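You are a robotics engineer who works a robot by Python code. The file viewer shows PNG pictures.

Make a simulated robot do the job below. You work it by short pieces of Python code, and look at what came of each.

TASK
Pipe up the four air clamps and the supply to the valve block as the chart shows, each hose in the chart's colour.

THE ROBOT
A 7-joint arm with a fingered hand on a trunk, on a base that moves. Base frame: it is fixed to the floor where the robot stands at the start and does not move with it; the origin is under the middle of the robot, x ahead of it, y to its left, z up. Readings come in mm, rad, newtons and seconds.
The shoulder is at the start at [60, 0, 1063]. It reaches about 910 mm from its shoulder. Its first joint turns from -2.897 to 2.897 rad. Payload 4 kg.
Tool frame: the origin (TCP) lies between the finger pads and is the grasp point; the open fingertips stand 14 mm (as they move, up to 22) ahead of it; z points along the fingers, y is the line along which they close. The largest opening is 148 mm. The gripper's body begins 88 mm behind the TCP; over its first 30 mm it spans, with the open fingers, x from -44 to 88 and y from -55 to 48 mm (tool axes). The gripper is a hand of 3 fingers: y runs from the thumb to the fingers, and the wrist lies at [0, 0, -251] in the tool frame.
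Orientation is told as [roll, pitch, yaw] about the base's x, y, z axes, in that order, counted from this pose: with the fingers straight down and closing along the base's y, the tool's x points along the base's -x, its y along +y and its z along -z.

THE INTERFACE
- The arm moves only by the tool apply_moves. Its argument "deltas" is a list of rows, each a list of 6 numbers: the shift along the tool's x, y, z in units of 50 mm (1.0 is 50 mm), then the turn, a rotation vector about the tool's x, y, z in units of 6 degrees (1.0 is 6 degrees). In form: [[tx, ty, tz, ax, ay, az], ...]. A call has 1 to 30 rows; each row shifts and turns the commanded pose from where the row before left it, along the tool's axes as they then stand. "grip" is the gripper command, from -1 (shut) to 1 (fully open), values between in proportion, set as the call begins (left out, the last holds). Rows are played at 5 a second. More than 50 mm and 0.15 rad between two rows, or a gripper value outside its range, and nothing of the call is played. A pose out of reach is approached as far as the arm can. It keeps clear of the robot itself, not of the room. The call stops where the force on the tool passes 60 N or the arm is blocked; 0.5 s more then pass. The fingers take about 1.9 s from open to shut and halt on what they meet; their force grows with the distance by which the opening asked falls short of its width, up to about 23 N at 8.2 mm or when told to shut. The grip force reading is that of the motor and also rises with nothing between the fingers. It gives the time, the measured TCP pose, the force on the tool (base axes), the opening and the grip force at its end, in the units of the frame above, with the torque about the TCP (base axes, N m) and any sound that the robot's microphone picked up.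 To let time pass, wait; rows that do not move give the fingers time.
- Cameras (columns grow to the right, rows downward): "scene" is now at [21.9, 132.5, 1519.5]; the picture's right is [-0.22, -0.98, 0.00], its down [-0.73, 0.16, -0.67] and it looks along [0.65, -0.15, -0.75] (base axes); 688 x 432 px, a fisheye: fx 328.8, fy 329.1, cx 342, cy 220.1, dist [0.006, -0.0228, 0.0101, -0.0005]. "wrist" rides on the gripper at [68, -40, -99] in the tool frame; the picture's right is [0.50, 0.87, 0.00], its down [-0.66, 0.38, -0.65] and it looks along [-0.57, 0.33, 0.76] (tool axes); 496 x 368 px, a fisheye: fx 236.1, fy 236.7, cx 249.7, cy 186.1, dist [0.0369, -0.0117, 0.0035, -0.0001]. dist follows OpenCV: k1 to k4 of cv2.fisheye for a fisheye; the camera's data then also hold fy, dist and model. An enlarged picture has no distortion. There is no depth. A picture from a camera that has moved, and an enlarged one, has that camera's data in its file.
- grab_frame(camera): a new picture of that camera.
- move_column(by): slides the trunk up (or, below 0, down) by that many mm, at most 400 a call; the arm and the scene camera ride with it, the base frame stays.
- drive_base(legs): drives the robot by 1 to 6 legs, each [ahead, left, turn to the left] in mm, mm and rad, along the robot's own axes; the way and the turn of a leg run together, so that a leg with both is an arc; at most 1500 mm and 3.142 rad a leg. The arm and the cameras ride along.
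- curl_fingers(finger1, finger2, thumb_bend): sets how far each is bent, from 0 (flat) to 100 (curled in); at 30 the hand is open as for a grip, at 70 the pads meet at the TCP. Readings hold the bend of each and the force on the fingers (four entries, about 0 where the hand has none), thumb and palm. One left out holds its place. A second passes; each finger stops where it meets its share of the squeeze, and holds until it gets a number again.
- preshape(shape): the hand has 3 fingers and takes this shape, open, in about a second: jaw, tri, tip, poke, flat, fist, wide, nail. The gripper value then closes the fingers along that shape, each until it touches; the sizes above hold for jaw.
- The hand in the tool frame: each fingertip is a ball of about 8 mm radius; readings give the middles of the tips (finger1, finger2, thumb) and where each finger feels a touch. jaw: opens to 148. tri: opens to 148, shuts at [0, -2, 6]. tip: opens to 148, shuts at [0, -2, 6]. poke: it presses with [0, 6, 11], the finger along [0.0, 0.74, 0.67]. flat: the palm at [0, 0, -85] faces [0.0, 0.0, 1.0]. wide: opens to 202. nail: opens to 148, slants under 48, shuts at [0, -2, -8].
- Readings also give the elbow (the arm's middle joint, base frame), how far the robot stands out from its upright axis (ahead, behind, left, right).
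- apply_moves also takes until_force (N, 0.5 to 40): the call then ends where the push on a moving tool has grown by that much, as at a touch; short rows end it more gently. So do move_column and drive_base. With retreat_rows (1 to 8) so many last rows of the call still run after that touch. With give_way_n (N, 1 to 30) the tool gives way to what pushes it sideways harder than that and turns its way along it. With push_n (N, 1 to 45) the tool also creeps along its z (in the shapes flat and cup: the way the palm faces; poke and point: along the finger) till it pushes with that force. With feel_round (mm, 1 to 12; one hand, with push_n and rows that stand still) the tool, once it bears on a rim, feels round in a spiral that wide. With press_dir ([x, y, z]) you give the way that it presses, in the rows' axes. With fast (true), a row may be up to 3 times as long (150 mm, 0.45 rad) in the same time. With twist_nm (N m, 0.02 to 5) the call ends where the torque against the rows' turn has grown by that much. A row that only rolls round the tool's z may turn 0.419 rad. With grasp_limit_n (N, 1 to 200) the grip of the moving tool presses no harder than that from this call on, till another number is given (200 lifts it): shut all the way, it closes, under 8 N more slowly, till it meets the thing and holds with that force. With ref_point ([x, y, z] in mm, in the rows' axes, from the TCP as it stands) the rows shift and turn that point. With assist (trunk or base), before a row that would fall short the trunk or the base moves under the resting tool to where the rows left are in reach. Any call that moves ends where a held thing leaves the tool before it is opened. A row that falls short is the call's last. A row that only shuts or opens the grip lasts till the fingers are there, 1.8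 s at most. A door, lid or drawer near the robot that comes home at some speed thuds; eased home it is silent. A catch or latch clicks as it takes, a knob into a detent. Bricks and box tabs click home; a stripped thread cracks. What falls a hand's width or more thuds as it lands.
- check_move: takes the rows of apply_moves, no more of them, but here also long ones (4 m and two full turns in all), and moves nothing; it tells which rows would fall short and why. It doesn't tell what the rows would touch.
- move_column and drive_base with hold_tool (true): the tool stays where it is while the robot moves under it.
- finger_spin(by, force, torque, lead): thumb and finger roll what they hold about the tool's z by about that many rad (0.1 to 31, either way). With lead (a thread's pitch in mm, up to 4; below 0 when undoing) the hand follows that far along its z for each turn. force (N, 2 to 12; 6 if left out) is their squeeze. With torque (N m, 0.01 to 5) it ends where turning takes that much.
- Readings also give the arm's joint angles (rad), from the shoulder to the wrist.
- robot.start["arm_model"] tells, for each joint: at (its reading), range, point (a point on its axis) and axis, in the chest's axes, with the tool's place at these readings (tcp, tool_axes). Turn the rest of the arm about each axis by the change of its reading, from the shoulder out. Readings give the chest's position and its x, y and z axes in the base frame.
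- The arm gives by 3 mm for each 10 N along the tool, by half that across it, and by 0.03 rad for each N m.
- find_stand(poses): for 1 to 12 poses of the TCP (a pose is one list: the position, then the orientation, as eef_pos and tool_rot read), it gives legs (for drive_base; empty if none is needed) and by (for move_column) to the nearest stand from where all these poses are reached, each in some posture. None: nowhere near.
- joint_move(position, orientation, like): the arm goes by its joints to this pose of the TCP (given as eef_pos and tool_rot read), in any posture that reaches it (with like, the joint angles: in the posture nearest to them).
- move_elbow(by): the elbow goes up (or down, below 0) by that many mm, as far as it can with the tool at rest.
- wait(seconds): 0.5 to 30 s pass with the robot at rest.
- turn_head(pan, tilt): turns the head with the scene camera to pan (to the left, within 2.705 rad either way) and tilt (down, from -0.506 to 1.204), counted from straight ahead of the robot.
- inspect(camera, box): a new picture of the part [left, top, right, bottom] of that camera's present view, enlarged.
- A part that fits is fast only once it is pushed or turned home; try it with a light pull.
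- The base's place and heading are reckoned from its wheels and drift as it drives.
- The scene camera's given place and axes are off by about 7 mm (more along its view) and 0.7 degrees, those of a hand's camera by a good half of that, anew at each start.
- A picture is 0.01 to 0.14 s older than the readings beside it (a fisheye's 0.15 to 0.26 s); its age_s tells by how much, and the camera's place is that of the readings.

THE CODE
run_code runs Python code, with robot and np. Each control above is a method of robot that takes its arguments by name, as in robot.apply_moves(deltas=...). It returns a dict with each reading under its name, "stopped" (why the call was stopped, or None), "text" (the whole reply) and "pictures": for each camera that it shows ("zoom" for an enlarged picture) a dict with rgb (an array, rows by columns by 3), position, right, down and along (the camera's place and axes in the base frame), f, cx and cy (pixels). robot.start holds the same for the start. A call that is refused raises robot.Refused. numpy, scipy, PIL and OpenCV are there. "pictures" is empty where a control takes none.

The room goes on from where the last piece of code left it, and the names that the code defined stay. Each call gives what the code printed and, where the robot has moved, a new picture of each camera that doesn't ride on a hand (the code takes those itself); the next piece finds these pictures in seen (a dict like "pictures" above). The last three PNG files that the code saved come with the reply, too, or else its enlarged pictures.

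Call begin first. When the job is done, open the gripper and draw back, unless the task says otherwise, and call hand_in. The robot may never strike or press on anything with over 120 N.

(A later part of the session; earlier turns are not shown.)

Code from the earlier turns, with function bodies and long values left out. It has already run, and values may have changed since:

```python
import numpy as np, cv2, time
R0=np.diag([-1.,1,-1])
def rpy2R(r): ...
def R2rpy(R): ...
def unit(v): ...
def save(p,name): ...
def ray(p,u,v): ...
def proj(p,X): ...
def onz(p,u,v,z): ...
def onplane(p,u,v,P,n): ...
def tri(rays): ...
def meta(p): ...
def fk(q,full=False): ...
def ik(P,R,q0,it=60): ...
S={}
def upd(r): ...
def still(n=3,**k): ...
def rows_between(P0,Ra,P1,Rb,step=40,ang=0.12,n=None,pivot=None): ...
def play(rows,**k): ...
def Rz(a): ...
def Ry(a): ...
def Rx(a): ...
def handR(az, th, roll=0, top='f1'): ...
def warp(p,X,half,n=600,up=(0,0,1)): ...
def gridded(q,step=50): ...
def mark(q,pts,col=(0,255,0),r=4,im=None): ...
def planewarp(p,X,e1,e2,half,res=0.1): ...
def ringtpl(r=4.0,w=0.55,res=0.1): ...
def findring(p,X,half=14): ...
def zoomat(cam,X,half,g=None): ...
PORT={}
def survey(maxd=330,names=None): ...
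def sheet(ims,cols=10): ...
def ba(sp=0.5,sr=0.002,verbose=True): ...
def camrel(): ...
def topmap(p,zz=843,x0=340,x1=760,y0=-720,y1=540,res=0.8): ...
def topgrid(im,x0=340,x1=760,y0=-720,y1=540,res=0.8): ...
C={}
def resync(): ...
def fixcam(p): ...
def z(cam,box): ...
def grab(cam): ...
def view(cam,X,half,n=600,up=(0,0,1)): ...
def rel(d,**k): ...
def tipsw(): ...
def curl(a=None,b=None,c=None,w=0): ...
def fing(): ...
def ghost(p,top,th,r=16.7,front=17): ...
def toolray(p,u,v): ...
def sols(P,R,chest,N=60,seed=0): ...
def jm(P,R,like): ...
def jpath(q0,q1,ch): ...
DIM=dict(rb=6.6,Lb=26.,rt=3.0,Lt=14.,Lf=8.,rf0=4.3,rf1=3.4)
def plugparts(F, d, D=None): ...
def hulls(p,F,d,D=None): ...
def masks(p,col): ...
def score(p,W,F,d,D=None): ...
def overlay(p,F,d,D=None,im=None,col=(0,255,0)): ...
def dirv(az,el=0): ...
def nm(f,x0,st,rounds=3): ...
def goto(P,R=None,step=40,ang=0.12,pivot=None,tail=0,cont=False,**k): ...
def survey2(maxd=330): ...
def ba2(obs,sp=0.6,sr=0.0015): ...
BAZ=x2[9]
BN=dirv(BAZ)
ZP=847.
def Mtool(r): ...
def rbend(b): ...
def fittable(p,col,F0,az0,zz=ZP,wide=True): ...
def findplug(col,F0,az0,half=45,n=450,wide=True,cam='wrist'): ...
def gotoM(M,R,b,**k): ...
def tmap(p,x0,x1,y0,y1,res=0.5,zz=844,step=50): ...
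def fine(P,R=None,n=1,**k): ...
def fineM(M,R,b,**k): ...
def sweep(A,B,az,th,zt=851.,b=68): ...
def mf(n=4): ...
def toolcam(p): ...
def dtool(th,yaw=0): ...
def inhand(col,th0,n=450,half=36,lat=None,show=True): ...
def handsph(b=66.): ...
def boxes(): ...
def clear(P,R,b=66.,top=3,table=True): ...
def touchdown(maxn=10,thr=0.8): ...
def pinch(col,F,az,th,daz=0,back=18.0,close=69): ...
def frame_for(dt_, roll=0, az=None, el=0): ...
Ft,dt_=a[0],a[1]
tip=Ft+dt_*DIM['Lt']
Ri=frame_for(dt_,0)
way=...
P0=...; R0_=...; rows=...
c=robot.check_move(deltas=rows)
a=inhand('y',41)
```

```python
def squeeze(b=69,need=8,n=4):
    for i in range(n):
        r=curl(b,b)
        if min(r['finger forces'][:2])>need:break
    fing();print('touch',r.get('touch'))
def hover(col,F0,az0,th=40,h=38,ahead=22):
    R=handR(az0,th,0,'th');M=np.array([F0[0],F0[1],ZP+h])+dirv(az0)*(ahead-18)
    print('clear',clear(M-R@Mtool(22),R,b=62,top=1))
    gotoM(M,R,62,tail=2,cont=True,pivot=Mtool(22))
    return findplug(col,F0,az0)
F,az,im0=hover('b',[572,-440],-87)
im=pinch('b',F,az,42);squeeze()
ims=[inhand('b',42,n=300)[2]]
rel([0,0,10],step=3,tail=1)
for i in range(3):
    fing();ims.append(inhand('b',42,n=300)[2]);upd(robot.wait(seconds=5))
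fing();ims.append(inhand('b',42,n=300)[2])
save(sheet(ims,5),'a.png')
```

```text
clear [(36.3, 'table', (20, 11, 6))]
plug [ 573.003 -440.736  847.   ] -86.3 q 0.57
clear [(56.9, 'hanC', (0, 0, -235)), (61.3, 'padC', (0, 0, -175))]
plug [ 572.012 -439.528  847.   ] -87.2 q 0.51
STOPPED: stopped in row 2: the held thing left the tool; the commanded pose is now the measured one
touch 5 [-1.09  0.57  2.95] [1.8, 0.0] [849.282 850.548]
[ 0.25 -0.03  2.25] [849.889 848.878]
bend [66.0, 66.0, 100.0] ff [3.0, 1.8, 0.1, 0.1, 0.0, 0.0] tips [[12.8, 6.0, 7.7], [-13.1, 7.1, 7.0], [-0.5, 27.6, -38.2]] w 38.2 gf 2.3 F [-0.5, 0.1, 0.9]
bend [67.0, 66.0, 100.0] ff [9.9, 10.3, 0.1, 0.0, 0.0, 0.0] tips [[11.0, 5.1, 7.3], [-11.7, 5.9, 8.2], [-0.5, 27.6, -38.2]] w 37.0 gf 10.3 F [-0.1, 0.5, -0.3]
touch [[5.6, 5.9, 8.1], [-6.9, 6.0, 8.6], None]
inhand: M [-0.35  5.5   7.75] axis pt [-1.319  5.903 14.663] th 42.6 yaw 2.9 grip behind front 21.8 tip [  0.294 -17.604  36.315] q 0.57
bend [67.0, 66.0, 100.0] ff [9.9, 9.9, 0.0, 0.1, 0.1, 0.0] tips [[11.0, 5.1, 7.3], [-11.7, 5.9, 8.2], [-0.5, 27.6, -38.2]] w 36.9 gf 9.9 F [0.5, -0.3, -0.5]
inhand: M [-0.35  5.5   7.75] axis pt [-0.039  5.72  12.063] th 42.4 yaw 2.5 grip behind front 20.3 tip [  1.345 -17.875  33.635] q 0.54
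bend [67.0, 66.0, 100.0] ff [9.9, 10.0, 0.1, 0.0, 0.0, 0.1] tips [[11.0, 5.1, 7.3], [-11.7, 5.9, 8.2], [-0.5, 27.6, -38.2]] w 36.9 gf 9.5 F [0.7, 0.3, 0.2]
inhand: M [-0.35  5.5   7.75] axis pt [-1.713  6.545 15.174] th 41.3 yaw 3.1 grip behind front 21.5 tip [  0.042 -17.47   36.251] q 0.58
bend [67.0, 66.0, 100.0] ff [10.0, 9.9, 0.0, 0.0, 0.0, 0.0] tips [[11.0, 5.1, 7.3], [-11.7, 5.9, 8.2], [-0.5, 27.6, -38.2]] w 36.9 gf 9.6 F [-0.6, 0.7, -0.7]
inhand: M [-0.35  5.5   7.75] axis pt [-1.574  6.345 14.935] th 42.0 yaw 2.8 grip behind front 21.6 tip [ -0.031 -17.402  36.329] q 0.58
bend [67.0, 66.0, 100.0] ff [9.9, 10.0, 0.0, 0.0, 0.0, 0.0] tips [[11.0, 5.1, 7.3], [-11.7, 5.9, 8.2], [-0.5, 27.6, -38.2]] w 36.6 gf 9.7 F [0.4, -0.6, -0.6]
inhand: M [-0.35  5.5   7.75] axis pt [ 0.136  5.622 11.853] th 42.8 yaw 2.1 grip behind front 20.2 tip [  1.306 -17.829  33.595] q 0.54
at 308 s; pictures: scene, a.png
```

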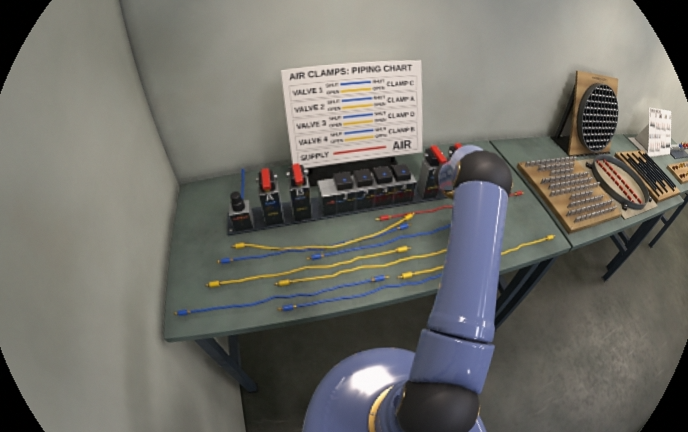

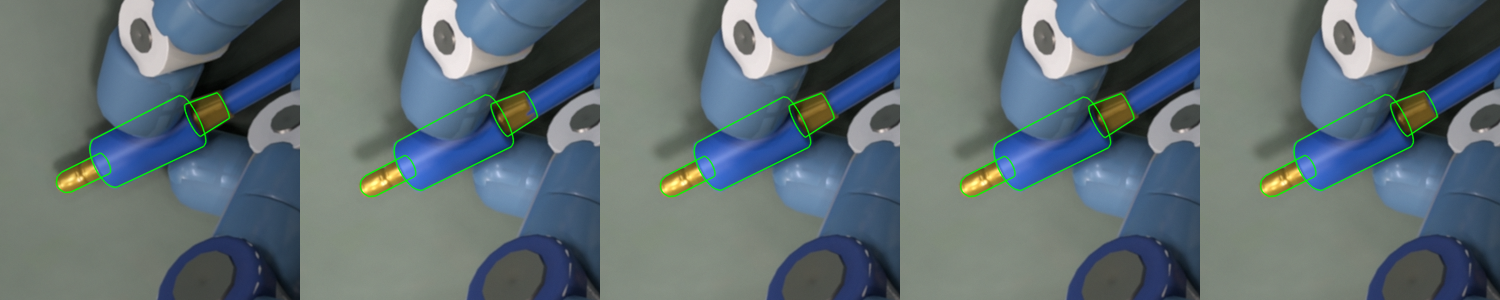

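```python
def masks(p,col):
    hsv=cv2.cvtColor(cv2.GaussianBlur(p['rgb'],(0,0),0.8),cv2.COLOR_RGB2HSV).astype(float);h=hsv[...,0]*2;s=hsv[...,1]/255;v=hsv[...,2]
    brass=(h>25)&(h<58)&(s>0.42)&(v>50)
    hl=(h>25)&(h<62)&(v>175)&(s>0.12)
    if col=='b': body=(h>216.5)&(h<245)&(((s>0.5)&(v>55))|((s>0.15)&(v>140)))
    elif col=='r': body=((h<16)|(h>345))&(((s>0.5)&(v>70))|((s>0.2)&(v>170)))
    else: body=brass
    m=brass|hl|body
    fin=((h>192)&(h<=230)&(s>0.22)&(v>50))|((s<0.13)&(v>150))
    W=np.where(m,1.,np.where(fin,0.,-1.)).astype(np.float32)
    return W,None
Mt=np.array([0,6,9.])
M0=C['P']+C['R']@Mt;ims=[]
for a in (-70,-55,-40,-25,-10,0):
    R=handR(a,42,0,'th');r=goto(M0+[0,0,10]-R@Mt,R,ang=0.05,pivot=Mt,tail=2);fing();print(r.get('touch'),r['moment'])
    if r.get('stopped'):break
    ims.append(inhand('b',42,n=300,half=45)[2])
save(sheet(ims,3),'a.png')
```

```text
bend [68.0, 66.0, 100.0] ff [9.7, 9.5, 0.0, 0.0, 0.0, 0.0] tips [[11.0, 5.1, 7.3], [-11.7, 5.9, 8.2], [-0.5, 27.6, -38.2]] w 36.5 gf 9.5 F [-0.4, -0.2, -0.1]
[[5.4, 6.0, 7.7], [-7.6, 7.6, 9.6], None] [0.04, 0.0, -0.01]
inhand: M [-0.35  5.5   7.75] axis pt [-1.661  6.516 15.328] th 41.9 yaw 2.9 grip behind front 21.7 tip [ -0.054 -17.281  36.661] q 0.70
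bend [68.0, 66.0, 100.0] ff [9.7, 9.2, 0.0, 0.0, 0.0, 0.0] tips [[11.0, 5.1, 7.3], [-12.7, 5.2, 8.1], [-0.5, 27.6, -38.2]] w 36.5 gf 9.1 F [0.7, 0.2, 0.2]
[[5.4, 5.5, 8.2], [-7.3, 7.0, 9.3], None] [0.0, 0.0, -0.03]
inhand: M [-0.85  5.15  7.7 ] axis pt [-1.352  6.518 14.729] th 42.0 yaw 3.4 grip behind front 21.2 tip [  0.532 -17.22   36.105] q 0.70
bend [68.0, 66.0, 100.0] ff [9.6, 9.3, 0.0, 0.1, 0.0, 0.1] tips [[11.0, 5.1, 7.3], [-12.7, 5.2, 8.1], [-0.5, 27.6, -38.2]] w 36.5 gf 9.4 F [0.7, -0.3, -0.9]
[[6.5, 6.4, 8.0], [-7.2, 6.4, 8.1], None] [0.0, -0.02, -0.01]
inhand: M [-0.85  5.15  7.7 ] axis pt [ 0.638  5.821 11.028] th 42.7 yaw 3.4 grip behind front 19.4 tip [  2.553 -17.647  32.698] q 0.68
bend [68.0, 66.0, 100.0] ff [9.8, 9.5, 0.0, 0.1, 0.1, 0.0] tips [[10.5, 6.4, 7.1], [-12.7, 5.2, 8.1], [-0.5, 27.6, -38.2]] w 36.1 gf 9.6 F [0.5, -0.3, -0.7]
[[5.3, 6.0, 8.3], [-6.8, 7.0, 8.3], None] [-0.02, -0.01, -0.03]
inhand: M [-1.1  5.8  7.6] axis pt [ 0.241  6.315 11.659] th 42.3 yaw 4.5 grip behind front 19.9 tip [  2.767 -17.289  33.118] q 0.67
bend [68.0, 66.0, 100.0] ff [9.2, 9.2, 0.0, 0.0, 0.0, 0.0] tips [[9.7, 6.5, 6.4], [-12.7, 5.2, 8.1], [-0.5, 27.6, -38.2]] w 36.6 gf 9.4 F [0.2, 0.5, 0.7]
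[[4.6, 7.4, 8.9], [-8.2, 6.6, 8.7], None] [-0.01, -0.01, -0.04]
inhand: M [-1.5   5.85  7.25] axis pt [ 0.227  6.88  11.688] th 42.3 yaw 7.0 grip behind front 19.9 tip [  4.126 -16.607  33.07 ] q 0.65
bend [68.0, 66.0, 100.0] ff [8.5, 9.0, 0.0, 0.0, 0.1, 0.1] tips [[10.5, 7.5, 7.2], [-13.2, 3.7, 7.5], [-0.5, 27.6, -38.2]] w 36.0 gf 9.2 F [0.7, 0.1, -0.2]
[[5.0, 9.0, 8.9], [-8.6, 8.1, 9.7], None] [0.01, -0.02, -0.01]
inhand: M [-1.35  5.6   7.35] axis pt [-2.16   8.538 16.262] th 39.5 yaw 10.6 grip behind front 20.7 tip [  3.751 -15.727  36.268] q 0.67
at 318 s; pictures: scene, a.png
```

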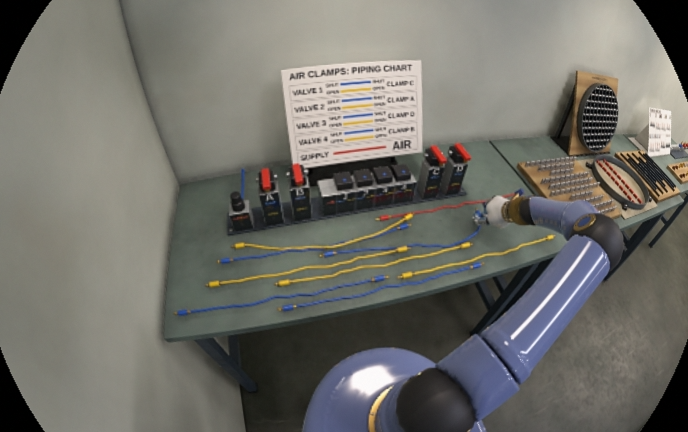

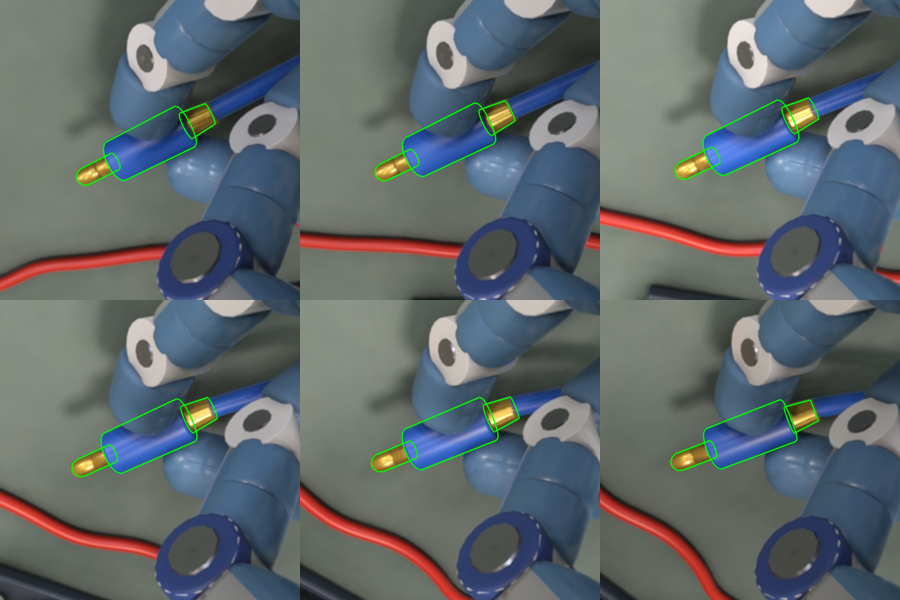

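```python
def mom(n=6):
    m=[];f=[]
    for i in range(n):
        r=still(1);m.append(r['moment']);f.append(r['force'])
    return np.mean(m,0),np.mean(f,0)
ims=[]
print(mom());ims.append(inhand('b',42,n=300,half=45)[2])
upd(robot.wait(seconds=8));fing();ims.append(inhand('b',42,n=300,half=45)[2])
save(view('scene',[540,-330,850],170,600,up=(1,0,0)),'b.png')
for a in (-30,-60,-87):
    R=handR(a,42,0,'th');r=goto(M0+[0,0,10]-R@Mt,R,ang=0.05,pivot=Mt,tail=2);fing();print(r.get('touch'),mom())
    if r.get('stopped'):break
    ims.append(inhand('b',42,n=300,half=45)[2])
save(sheet(ims,5),'a.png')
```

```text
STOPPED: stopped in row 1: the held thing left the tool; the commanded pose is now the measured one
(array([-0.003, -0.003,  0.005]), array([-0.017,  0.167,  0.15 ]))
inhand: M [0.3  5.35 5.55] axis pt [0.415 9.675 8.299] th 92.2 yaw 3.4 grip behind front 20.4 tip [ 2.323 10.899 40.218] q 0.07
bend [69.0, 69.0, 100.0] ff [0.1, 0.0, 0.0, 0.0, 0.0, 0.1] tips [[9.3, 4.9, 5.1], [-8.7, 5.8, 6.0], [0.0, 27.1, -40.6]] w 37.5 gf 0.1 F [-0.5, -0.4, 0.1]
inhand: M [0.3  5.35 5.55] axis pt [-0.08  10.555 10.32 ] th 92.1 yaw 3.3 grip behind front 22.4 tip [ 1.776 11.721 42.245] q 0.07
bend [69.0, 69.0, 100.0] ff [0.0, 0.0, 0.0, 0.0, 0.0, 0.1] tips [[9.3, 4.9, 5.1], [-8.7, 5.8, 6.0], [0.0, 27.1, -40.6]] w 37.6 gf 0.0 F [-0.2, -0.7, -0.8]
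None (array([-0.008, -0.002,  0.017]), array([ 0.25 , -0.083, -0.067]))
inhand: M [0.3  5.35 5.55] axis pt [-0.401 15.097 10.157] th 79.1 yaw -3.3 grip behind front 20.2 tip [-2.27   9.057 41.526] q 0.02
bend [69.0, 69.0, 100.0] ff [0.0, 0.1, 0.1, 0.1, 0.0, 0.0] tips [[9.3, 4.9, 5.1], [-8.7, 5.8, 6.0], [-0.1, 27.3, -40.8]] w 37.8 gf 0.0 F [0.2, 0.1, 0.5]
None (array([-0.013, -0.007,  0.003]), array([ 0.2  , -0.233,  0.067]))
inhand: M [0.3  5.35 5.55] axis pt [-1.117  6.193  6.265] th 114.1 yaw 1.4 grip behind front 18.5 tip [-0.311 19.278 35.457] q -0.05
bend [69.0, 69.0, 100.0] ff [0.1, 0.0, 0.0, 0.0, 0.0, 0.1] tips [[9.3, 4.9, 5.1], [-8.7, 5.8, 6.0], [-0.4, 28.5, -38.4]] w 36.0 gf 0.0 F [0.3, 0.4, -0.3]
None (array([ 0.005, -0.   , -0.008]), array([-0.433,  0.067, -0.067]))
inhand: M [0.3  5.35 5.55] axis pt [-1.404 -6.786 44.   ] th 48.4 yaw -12.5 grip behind front 53.8 tip [ -8.329 -27.522  67.368] q 0.83
at 348 s; pictures: scene, b.png, a.png
```

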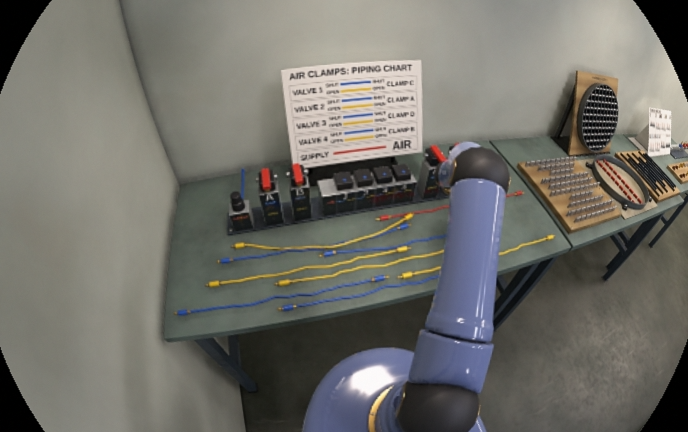

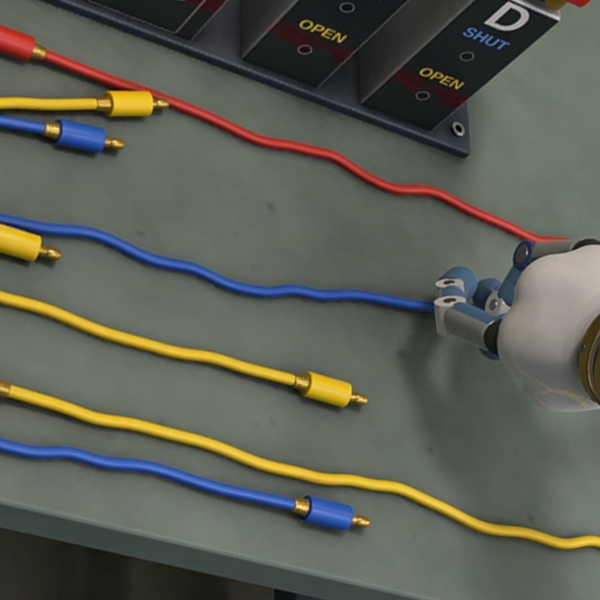

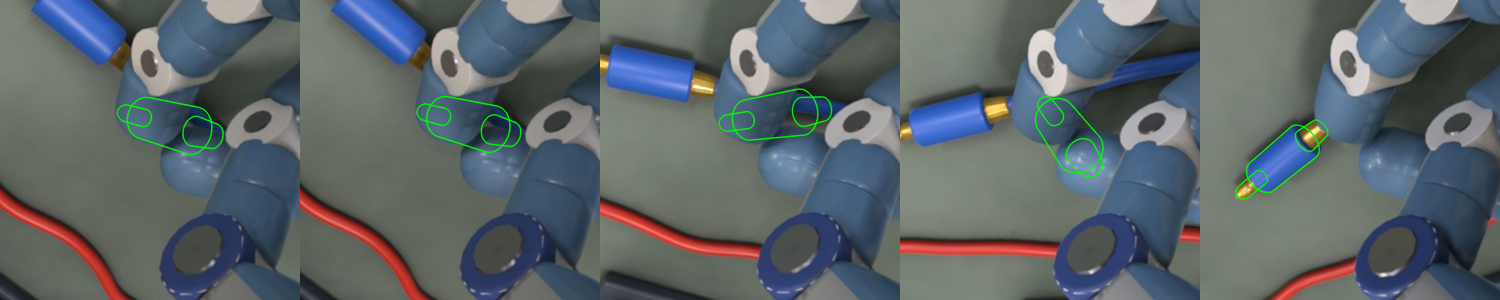

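```python
QUIET=[True]
def log(*a):
    if not QUIET[0]: print(*a)
def upd(r):
    if 'eef_pos' in r:
        S['r']=r;S['P']=np.array(r['eef_pos'],float);S['R']=rpy2R(r['tool_rot']);S['q']=np.array(r['joint angles']);S['F']=np.array(r['force'])
    if r.get('stopped'): print('STOP:',r['stopped'][:60])
    return r
def inhand(col,th0,n=360,half=36,yaw0=0,pr=True):
    tp=np.array(S['r']['fingertips']);M=(tp[0]+tp[1])/2
    d0=dtool(th0);v=view('wrist',S['P']+S['R']@(M+d0*8),half,n,up=S['R']@np.cross([1,0,0],d0)*-1)
    t=toolcam(v);W=masks(v,col)[0]
    def par(x): d=dtool(x[3],x[4]);return x[:3]+d*17.5,d
    sc=(n/2/half)**2
    def f(x): return -score(t,W,*par(x))/sc+6*(x[0]-M[0]-0.4)**2+0.3*((x[4]-yaw0)/6)**2
    c=[(f(np.r_[M+[0,j,1.5],th0+a,yaw0]),j,a) for a in range(-20,21,10) for j in(-3,0,3)];_,j,a=min(c)
    x,s=nm(f,np.r_[M+[0,j,1.5],th0+a,yaw0],[1,1,1,4,4],4);Ft,d=par(x)
    q=score(t,W,Ft,d)/score(t,np.ones_like(W),Ft,d)
    dn=np.cross(d,[1,0,0]);off=(Ft-M)@unit(dn)
    skew=np.degrees(np.arctan2((tp[0]-tp[1])[1],(tp[0]-tp[1])[0]))
    if pr: print('  inhand th %.1f yaw %.1f back %.1f drop %.1f skew %.0f q %.2f'%(x[3],x[4],(Ft-M)@d,off,skew,q),'N',S['r']['finger forces'][:2],'tip',(Ft+d*DIM['Lt']).round(1))
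    return Ft,d,overlay(t,Ft,d),q
def touchdown(maxn=10,thr=0.8):
    for i in range(maxn):
        f=mf(3)
        if f[2]>thr:break
        rel([0,0,-0.7],cont=True)
    print('  touch',i,f.round(1),S['r']['finger forces'][:2],tipsw()[:2,2].round(1));return f
def pinch(col,F,az,th,daz=0,back=18.0,close=69,press=0.,refit=True):
    R=handR(az+daz,th,0,'th');M=F-back*dirv(az);M[2]=849.5;P=M-R@Mtool(15.5)
    cl=clear(P,R,b=62,table=False,top=1)
    if cl[0][0]<15: print('clear',cl)
    assert cl[0][0]>3
    goto(P+[0,0,18],R,step=15,ang=0.08,pivot=Mtool(22),tail=2,cont=True)
    im=None
    if refit: F,az,im=findplug(col,F,az,wide=False)
    R=handR(az+daz,th,0,'th');M=F-back*dirv(az);M[2]=849.5;P=M-R@Mtool(15.5)
    rise=3.5*np.sin(np.radians(th))
    fine(P+[0,0,rise+8],R);fine(P+[0,0,rise+1.5],R,step=3,until_force=3)
    f=touchdown()
    curl(64.5,64.5);rel([0,0,-rise*0.85+f[2]/4.5-0.2-press],cont=True);f=mf(3)
    curl(close,close,w=0.5);print('  pre',f.round(1),'N',S['r']['finger forces'][:2])
    return im
def squeeze(b=69,need=8,n=4):
    for i in range(n):
        r=curl(b,b)
        if min(r['finger forces'][:2])>need:break
    print('  squeeze',i,r['finger forces'][:2],r['fingertips'][:2])
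def rottest(th,az0,col='b',M0=np.array([572,-430,858.])):
    inhand(col,th)
    rel([0,0,9],step=3,tail=1,cont=True)
    for a in (az0,-45,-25,-10,5,20):
        R=handR(a,th,0,'th');r=goto(M0-R@Mt,R,ang=0.05,step=10,pivot=Mt,tail=8)
        if r.get('stopped') or S['r']['finger forces'][0]<0.5: print('lost at',a);break
        print(a,end='');inhand(col,th)
    curl(62,62);rel([0,0,25],cont=True)
curl(62,62);rel([0,0,20],cont=True)
F,az,im0=hover('b',[570,-470],-90);save(im0,'a.png')
pinch('b',F,az,42,close=67,press=0.7);squeeze(67,4,2)
rottest(42,az)
```

```text
clear [(36.3, 'table', (20, 11, 6))]
plug [ 579.822 -474.561  847.   ] -77.0 q 0.89
plug [ 580.848 -473.577  847.   ] -77.2 q 0.74
  touch 2 [0.6 0.3 3.2] [2.1, 1.6] [850.5 850.5]
  pre [-0.   0.5  2.7] N [4.5, 5.0]
  squeeze 1 [2.7, 3.1] [[14.8, 8.4, 5.7], [-11.8, 10.2, 6.4]]
  inhand th 43.0 yaw -6.2 back 23.6 drop 3.7 skew -4 q 0.73 N [2.7, 3.1] tip [ -1.4 -15.9  34.7]
STOP: stopped in row 4: the held thing left the tool; the commande
lost at -77.02749327483959
at 373 s; pictures: scene, a.png
```

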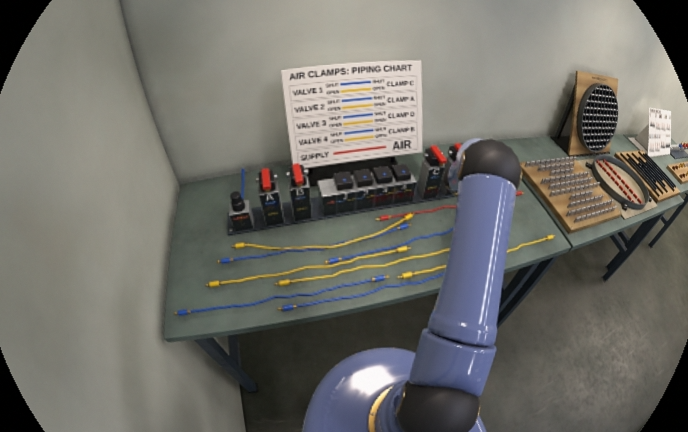

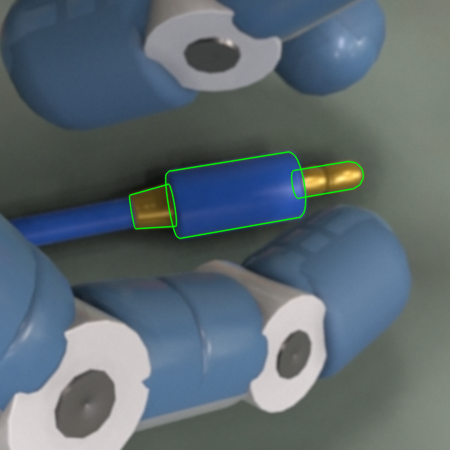

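```python
F,az,im0=hover('b',F,az)
pinch('b',F,az,36,back=15,close=69);squeeze(69)
rottest(36,az,M0=np.array([575,-450,858.]))
```

```text
clear [(36.3, 'table', (20, 11, 6))]
plug [ 580.395 -485.669  847.   ] -82.3 q 0.5
plug [ 580.187 -485.138  847.   ] -81.8 q 0.82
  touch 5 [-0.   0.1  1. ] [1.2, 0.0] [848.3 849.3]
  pre [ 0.1 -0.1  3.2] N [6.1, 4.7]
  squeeze 1 [9.5, 10.9] [[15.6, 5.1, 8.5], [-8.8, 6.7, 5.9]]
  inhand th 38.2 yaw -6.0 back 13.8 drop 4.9 skew -4 q 0.73 N [9.5, 10.9] tip [  0.5 -13.2  28.5]
-82.27068392336393  inhand th 36.9 yaw -4.9 back 13.5 drop 5.2 skew -4 q 0.69 N [9.2, 9.6] tip [  0.8 -13.2  28.1]
-45  inhand th 37.3 yaw -2.0 back 13.5 drop 5.4 skew -2 q 0.70 N [8.9, 9.2] tip [  2.3 -12.7  28.1]
-25  inhand th 33.2 yaw 7.2 back 11.9 drop 8.3 skew 1 q 0.46 N [8.8, 8.3] tip [  7.3 -11.   27.8]
STOP: stopped in row 2: the held thing left the tool; the commande
lost at -10
at 404 s; pictures: scene, 726_zoom.png, 729_zoom.png, 732_zoom.png
```

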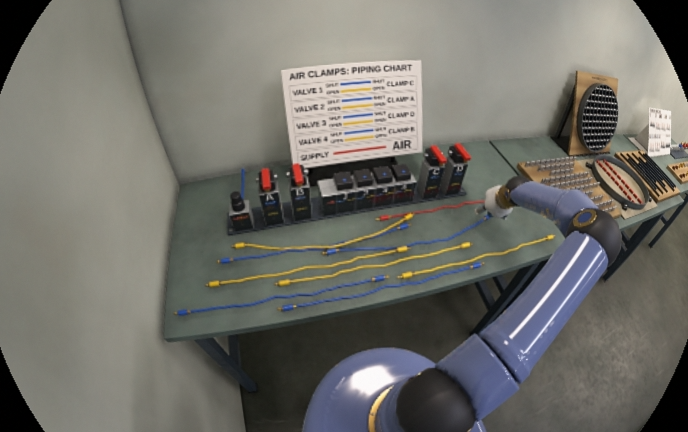

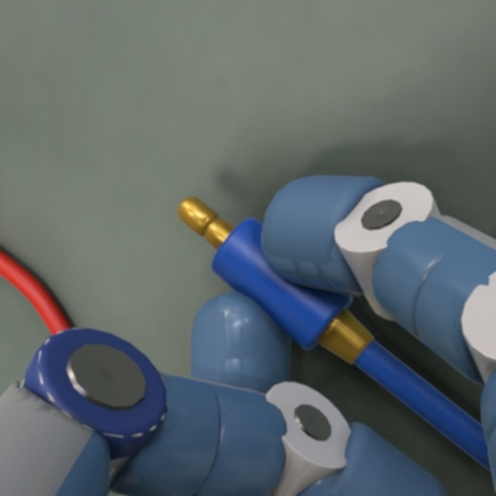

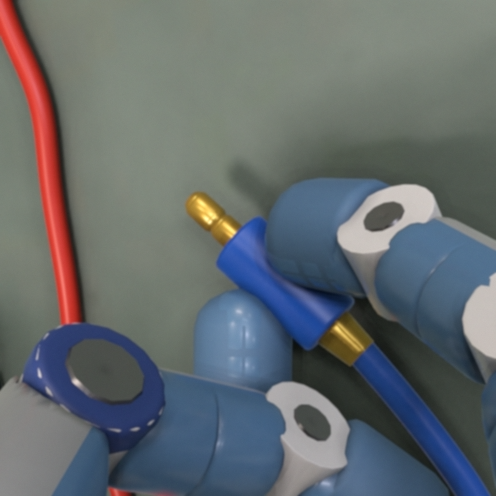

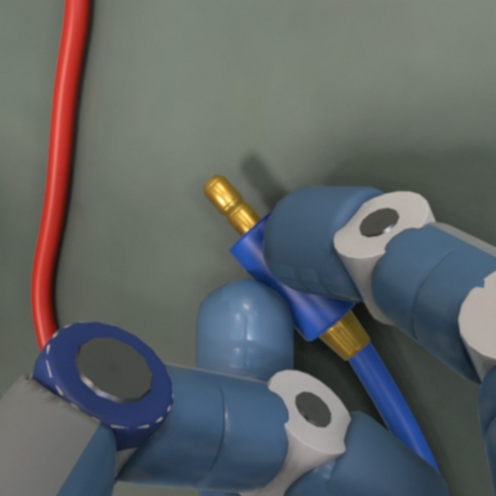

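```python
def crossR(az,th=0,roll=0):
    # -x of the tool points along the plug (azimuth az); hand leans back by th
    return Rz(az)@Rx(roll)@Ry(-th)@R0
goto([500,-450,1080],handR(0,10,0,'th'),cont=True)
robot.preshape(shape='nail');still(8,grip=-0.6);fing()
ch=np.array(S['r']['chest position'])
Rt=crossR(-85);Pt=np.array([500,-450,1080.])
q1,ok=ik(Pt-ch,Rt,[0.9,0.7,0.1,1.2,0,1.2,-0.7]);print(S['q'],q1,ok);print(jpath(S['q'],q1,ch).round()[::2])
jm(Pt,Rt,q1)
save(view('scene',S['P']+[0,0,30],80,500),'a.png')
```

```text
bend [67.0, 67.0, 55.0] ff [0.0, 0.0, 0.0, 0.1, 0.1, 0.0] tips [[20.4, 10.8, -7.9], [-19.8, 10.9, -7.4], [0.6, -23.3, -7.9]] w 29.8 gf 0.1 F [0.4, -1.1, -0.5]
[ 1.248  1.045  1.138  0.862  2.316 -1.468 -0.485] [ 0.821  1.049  0.113  0.444 -0.098  1.651 -0.86 ] True
[[ 500. -449. 1080.]
 [ 572. -653. 1179.]
 [ 687. -606. 1291.]
 [ 701. -471. 1177.]
 [ 500. -450. 1080.]]
jm [ 499.6 -450.1 1080.6] [ 0.801  1.052  0.017  0.435 -0.016  1.656 -0.876] [275.0, -220.7, 1268.9]
at 415 s; pictures: scene, a.png
```

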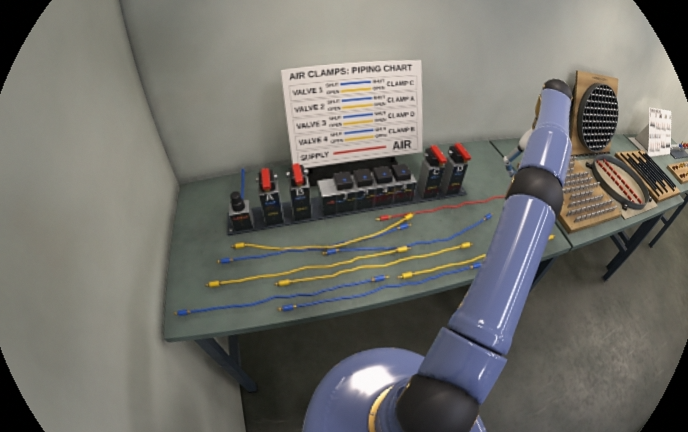

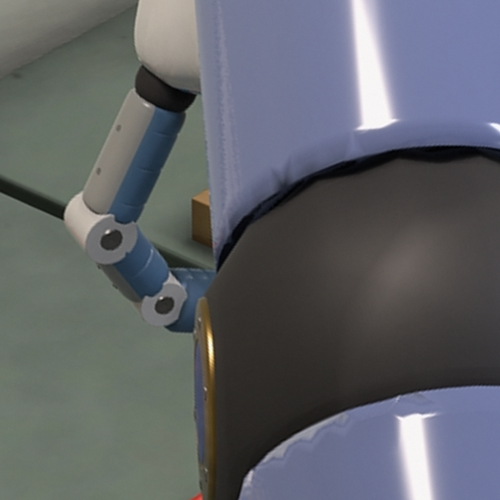

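```python
c=robot.check_move(deltas=rows_between(C['P'],C['R'],np.array([585,-440,880.]),crossR(-80),n=5));print(c['text'][:300])
goto([560,-430,900],crossR(-80),tail=2);print(S['q'],S['r']['chest position'])
F,az,im=findplug('b',[592,-490],-75,half=70,n=560);save(im,'a.png')
```

```text
would fall short: row 4, 5 (row 4: the arm is stretched; short by 45.0 mm and 0.017 rad; no clear posture reaches the last pose from here; it does with the base 100.0 mm ahead and 0.0 to the left; it does with the tool turned by [0.087, -0.524, 0.0] rad about the base axes; with assist the robot loo
[ 0.733  1.398  0.115  0.311 -0.112  1.435 -0.867] [0.5, -0.5, 1133.8]
plug [ 579.371 -477.333  847.   ] -70.8 q 0.79
at 417 s; pictures: scene, a.png
```

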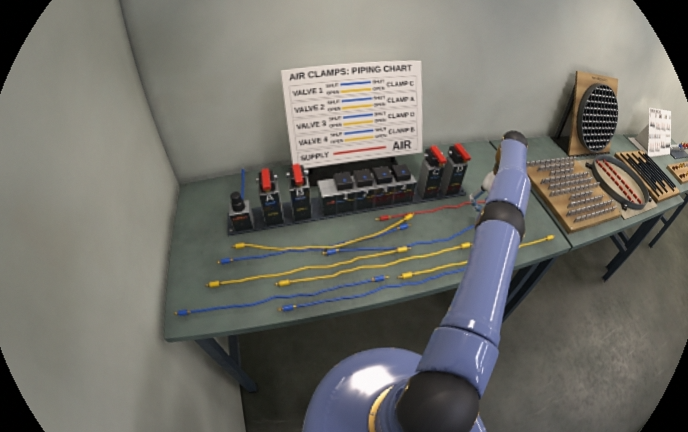

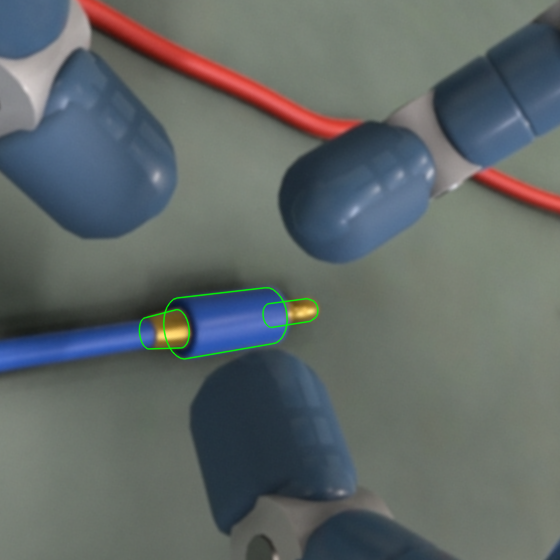

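```python
goto([480,-400,960],crossR(-75),tail=1)
def drive(ahead,left,turn=0.,**k):
    r=upd(robot.drive_base(legs=[[float(ahead),float(left),float(turn)]],**k));resync()
    print('base',r['robot x, y, heading'],r['text'].split('time:')[0][:200],r['stands out']);return r
drive(70,-60)
goto([555,-420,895],crossR(-72),tail=2);print(S['q'])
F,az,im=findplug('b',F,az,half=70,n=560);save(im,'a.png')
```

```text
base [73.7, -64.0, -0.001]  [542.0, 340.0, 323.0, 460.0]
[ 0.78   0.883  0.136  1.375 -0.134  0.895 -0.925]
plug [ 579.557 -478.168  847.   ] -71.0 q 0.67
at 421 s; pictures: scene, a.png
```

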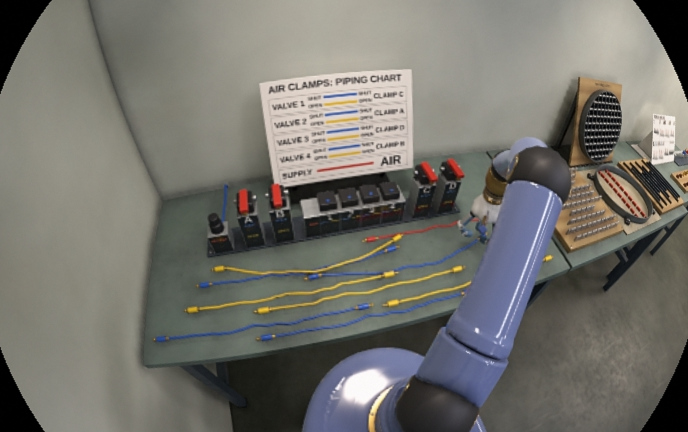

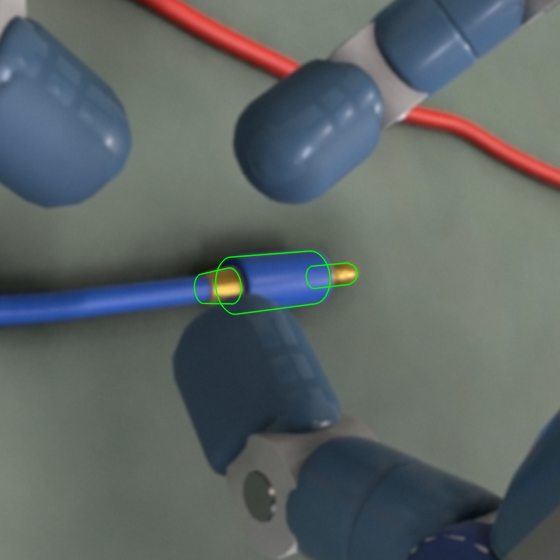

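```python
R=crossR(az);d=dirv(az)
G=F-50*d;P=G-R@np.array([0,-5.,0]);P[2]=865
goto(P,R,tail=2);F,az,im=findplug('b',F,az,half=50,wide=False)
R=crossR(az);d=dirv(az);G=F-50*d;P=G-R@np.array([0,-5.,0]);P[2]=850
fine(P,R);print(tipsw())
rel([0,0,-14],step=1.2,until_force=3);print(S['P'],tipsw()[:,2],mf(),S['r'].get('touch'))
r=upd(robot.apply_moves(deltas=[[0]*6]*10,grip=-1,grasp_limit_n=8,push_n=3));resync();fing();print(S['P'],r.get('touch'))
a=view('wrist',S['P']+R@[-25,-4,-6],55,500,up=(1,0,0))
rel([0,0,16],step=4,tail=3);fing();print(S['r'].get('touch'))
b=view('wrist',S['P']+R@[-25,-4,-6],55,500,up=(1,0,0))
save(np.hstack([a['rgb'],b['rgb'],view('scene',S['P']+R@[-25,-4,-6],55,500)['rgb']]),'a.png')
```

```text
plug [ 578.515 -477.586  847.   ] -70.2 q 0.71
[[ 570.113 -403.861  858.612]
 [ 583.683 -441.702  858.152]
 [ 544.622 -433.945  858.529]]
STOP: stopped in row 12: the force on the tool changed by as much 
[ 565.9 -430.2  839.6] [847.712 847.052 847.429] [0.11 0.31 1.97] [None, None, [-0.3, -21.8, 0.0]]
bend [73.0, 74.0, 62.0] ff [0.2, 0.0, 0.0, 0.1, 2.7, 0.0] tips [[9.3, 6.3, -8.1], [-8.0, 5.3, -7.4], [0.6, -12.7, -8.3]] w 5.1 gf 7.8 F [-0.3, 0.3, 3.5]
[ 565.5 -430.1  839.8] [None, None, [-0.3, -9.9, 0.4]]
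bend [73.0, 74.0, 62.0] ff [0.0, 0.0, 0.0, 0.0, 0.0, 0.0] tips [[7.4, 5.2, -8.1], [-8.0, 5.3, -7.4], [0.6, -12.7, -8.3]] w 5.0 gf 8.1 F [-0.2, 0.0, -0.7]
None
at 431 s; pictures: scene, a.png
```

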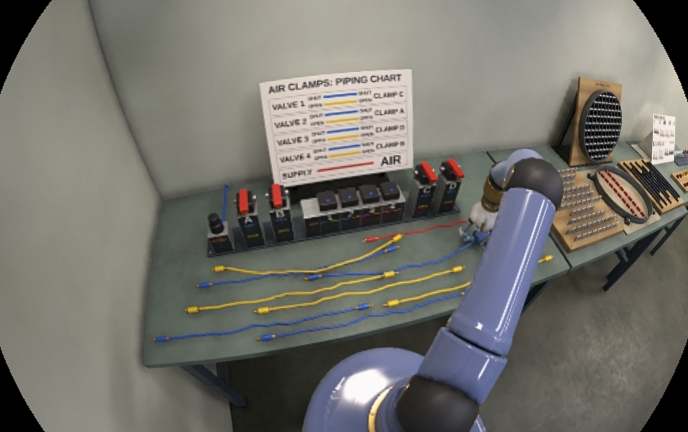

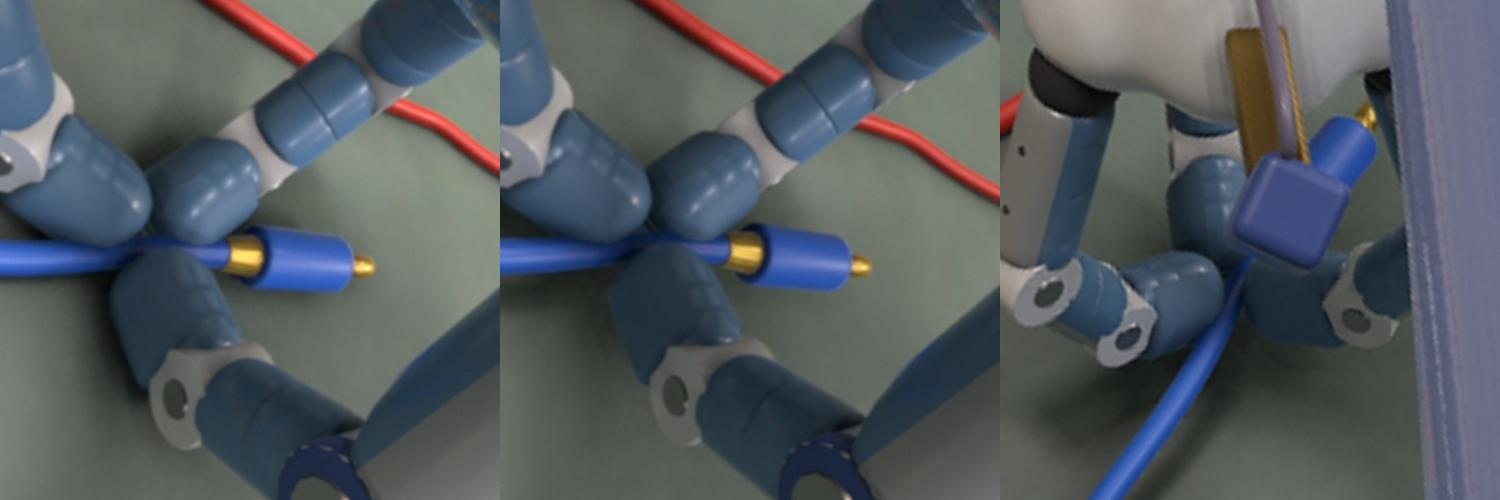

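```python
ims=[];P0=C['P'].copy()
for a in (-40,-10,10,30):
    R=crossR(a);r=goto(P0+[0,0,8],R,ang=0.06,tail=6);fing()
    ims.append(view('wrist',S['P']+S['R']@[-25,-4,-6],55,370,up=S['R']@[0,1,0])['rgb'])
    if r.get('stopped'):break
print(mom(12))
save(sheet(ims,4),'a.png')
```

```text
bend [73.0, 74.0, 62.0] ff [0.0, 0.0, 0.0, 0.0, 0.1, 0.0] tips [[6.9, 6.8, -7.4], [-7.2, 5.2, -8.6], [0.6, -12.7, -8.3]] w 4.9 gf 8.4 F [0.7, -1.3, -0.9]
bend [73.0, 74.0, 62.0] ff [0.0, 0.1, 0.0, 0.0, 0.0, 0.1] tips [[6.9, 6.8, -7.4], [-7.2, 5.2, -8.6], [0.6, -12.7, -8.3]] w 4.9 gf 7.7 F [0.0, -0.8, -0.3]
bend [73.0, 74.0, 62.0] ff [0.0, 0.1, 0.0, 0.1, 0.0, 0.1] tips [[6.9, 6.8, -7.4], [-7.2, 5.2, -8.6], [0.6, -12.7, -8.3]] w 4.8 gf 8.2 F [-0.9, 0.6, -0.4]
bend [73.0, 74.0, 62.0] ff [0.0, 0.0, 0.1, 0.1, 0.0, 0.0] tips [[6.9, 6.8, -7.4], [-7.2, 5.2, -8.6], [0.6, -12.7, -8.3]] w 4.8 gf 9.2 F [0.9, 0.2, -0.6]
(array([ 0.   , -0.002, -0.018]), array([ 0.2  , -0.075, -0.075]))
at 446 s; pictures: scene, a.png
```

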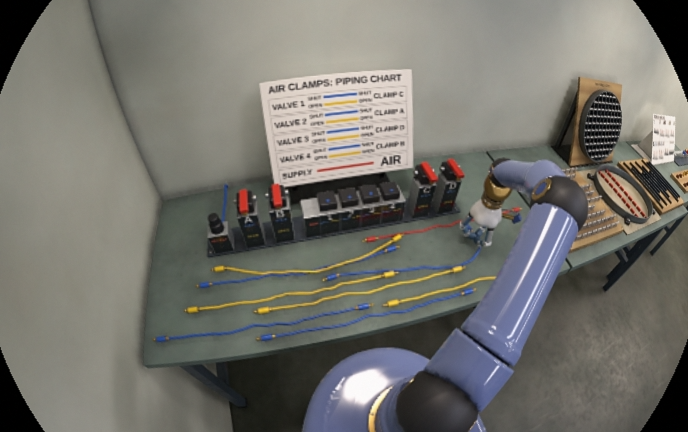

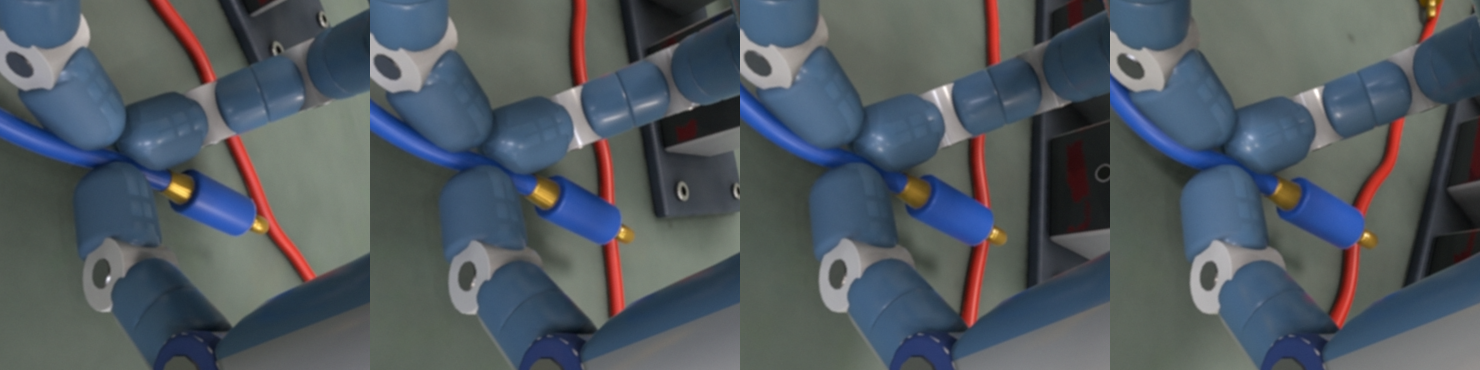

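```python
goto(P0+[0,0,8],crossR(-70),ang=0.1,tail=3)
pf=z('wrist',[110,60,410,360]); save(gridded(cv2.resize(pf['rgb'],None,fx=1.6,fy=1.6,interpolation=cv2.INTER_CUBIC)),'a.png')
vs=view('scene',S['P']+S['R']@[-25,-4,-25],75,600);save(gridded(vs),'b.png')
```

```text
at 450 s; pictures: scene, a.png, b.png
```

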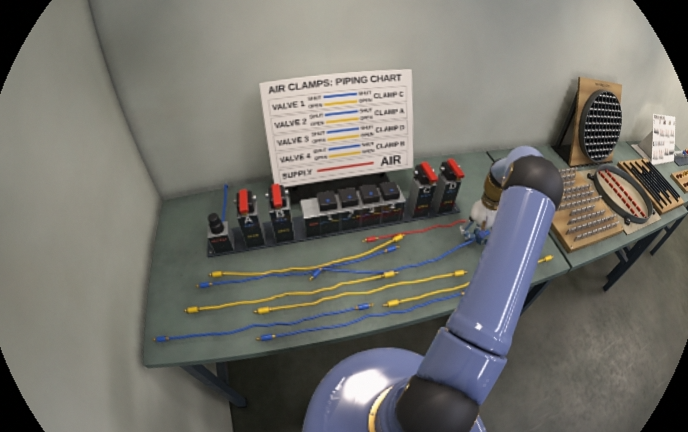

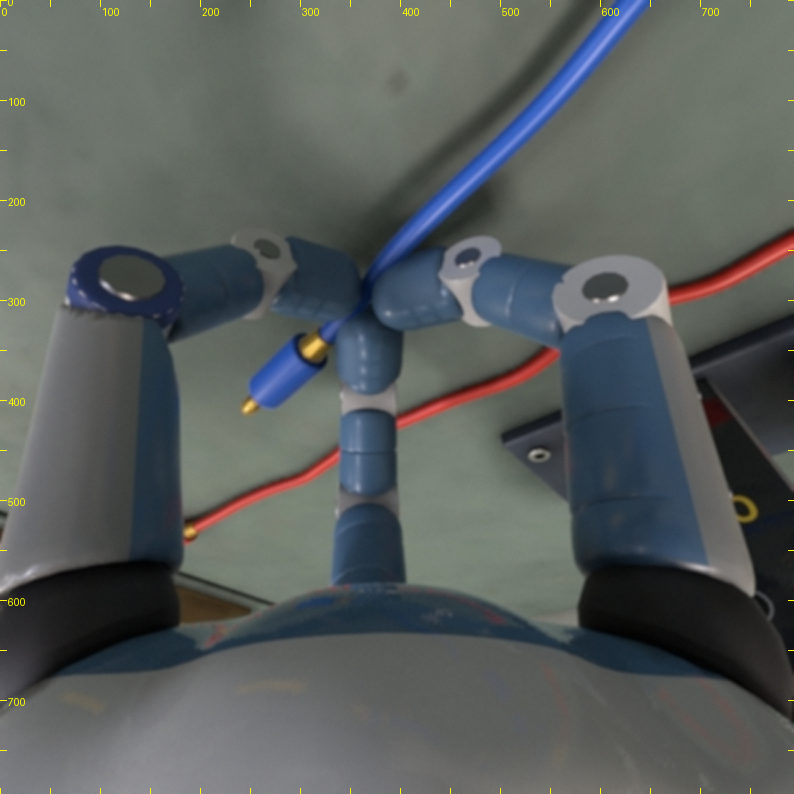

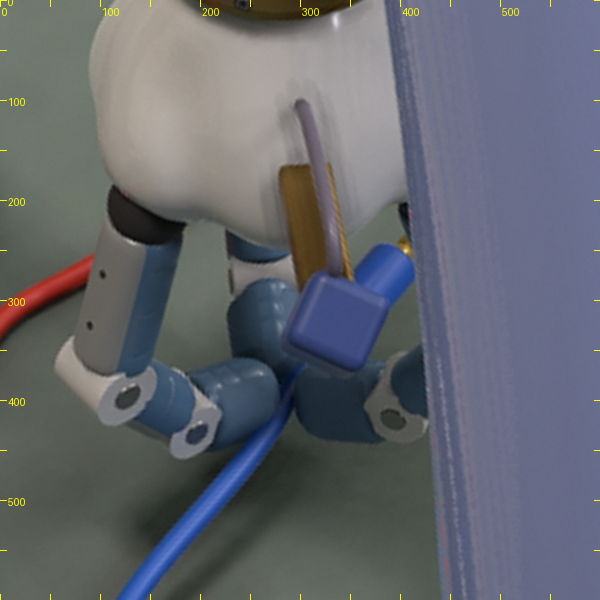

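```python
for nm_,(u,v),e,off in (('f1 dist',(467,256),[0.866,0.5,0],8),('f1 mid',(604,287),[0.866,0.5,0],9.5),('th mid',(131,275),[0,-1.,0],10),('th dist',(266,247),[0,-1.,0],8)):
    o,d=toolray(pf,u/1.6,v/1.6);e=np.array(e);n=np.cross(e,[0,0,1]);n*=np.sign(n@o)
    X=o+d*(off-o@n)/(d@n);print(nm_,X@e,X[2])
def inhand2(col,x0=None,n=420,half=32,pr=True,back=50.,sb=1.0,sz=0.8):
    # plug held by the hose in the nail grip; unknown: front-face centre and axis in the tool frame
    if x0 is None: x0=np.array([-back,-4,-7.,0,0])
    def par(x):
        el,yw=np.radians(x[3:5]);return x[:3],np.array([-np.cos(el)*np.cos(yw),np.cos(el)*np.sin(yw),-np.sin(el)])
    Ft,d=par(x0);v=view('wrist',S['P']+S['R']@(Ft-8*d),half,n,up=S['R']@[0,0,-1.])
    t=toolcam(v);W=masks(v,col)[0];sc=(n/2/half)**2
    def f(x):
        Ft,d=par(x);g=Ft-d*(back-7)
        return -score(t,W,Ft,d)/sc+0.5*((np.linalg.norm(Ft-[0,-4,-6])-back)/sb)**2+0.5*((g[2]+6.5)/2.5)**2+0.5*((g[1]+4)/2.)**2
    c=[(f(x0+[0,-back*np.sin(np.radians(-y)),-back*np.sin(np.radians(e)),e,y]),e,y) for e in range(-16,17,4) for y in range(-16,17,4)];_,e,y=min(c)
    x,s=nm(f,x0+[0,-back*np.sin(np.radians(-y)),-back*np.sin(np.radians(e)),e,y],[1,1,1,3,3],4);Ft,d=par(x)
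    q=score(t,W,Ft,d)/score(t,np.ones_like(W),Ft,d)
    if pr: print('  inhand F',Ft.round(1),'el %.1f yaw %.1f q %.2f'%(x[3],x[4],q),'tip',(Ft+d*DIM['Lt']).round(1),'gf',S['r']['grasp_force'])
    return dict(F=Ft,d=d,tip=Ft+d*DIM['Lt'],x=x,im=overlay(t,Ft,d),q=q,v=v,t=t)
h=inhand2('b');h2=inhand2('b',sb=10);save(np.hstack([h['im'],h2['im']]),'a.png')
```

```text
f1 dist 31.387335517901672 -14.564318131709669
f1 mid 51.47761715749432 -41.562263988135825
th mid 53.464879009851735 -40.84436364398228
th dist 32.93048100567166 -12.356490805682242
  inhand F [-49.3 -10.4  -5.9] el -1.2 yaw -9.2 q 0.86 tip [-63.6 -12.8  -5.6] gf 7.8
  inhand F [-49.3 -10.4  -5.9] el -1.3 yaw -9.0 q 0.85 tip [-63.6 -12.7  -5.5] gf 7.8
at 450 s; pictures: a.png
```

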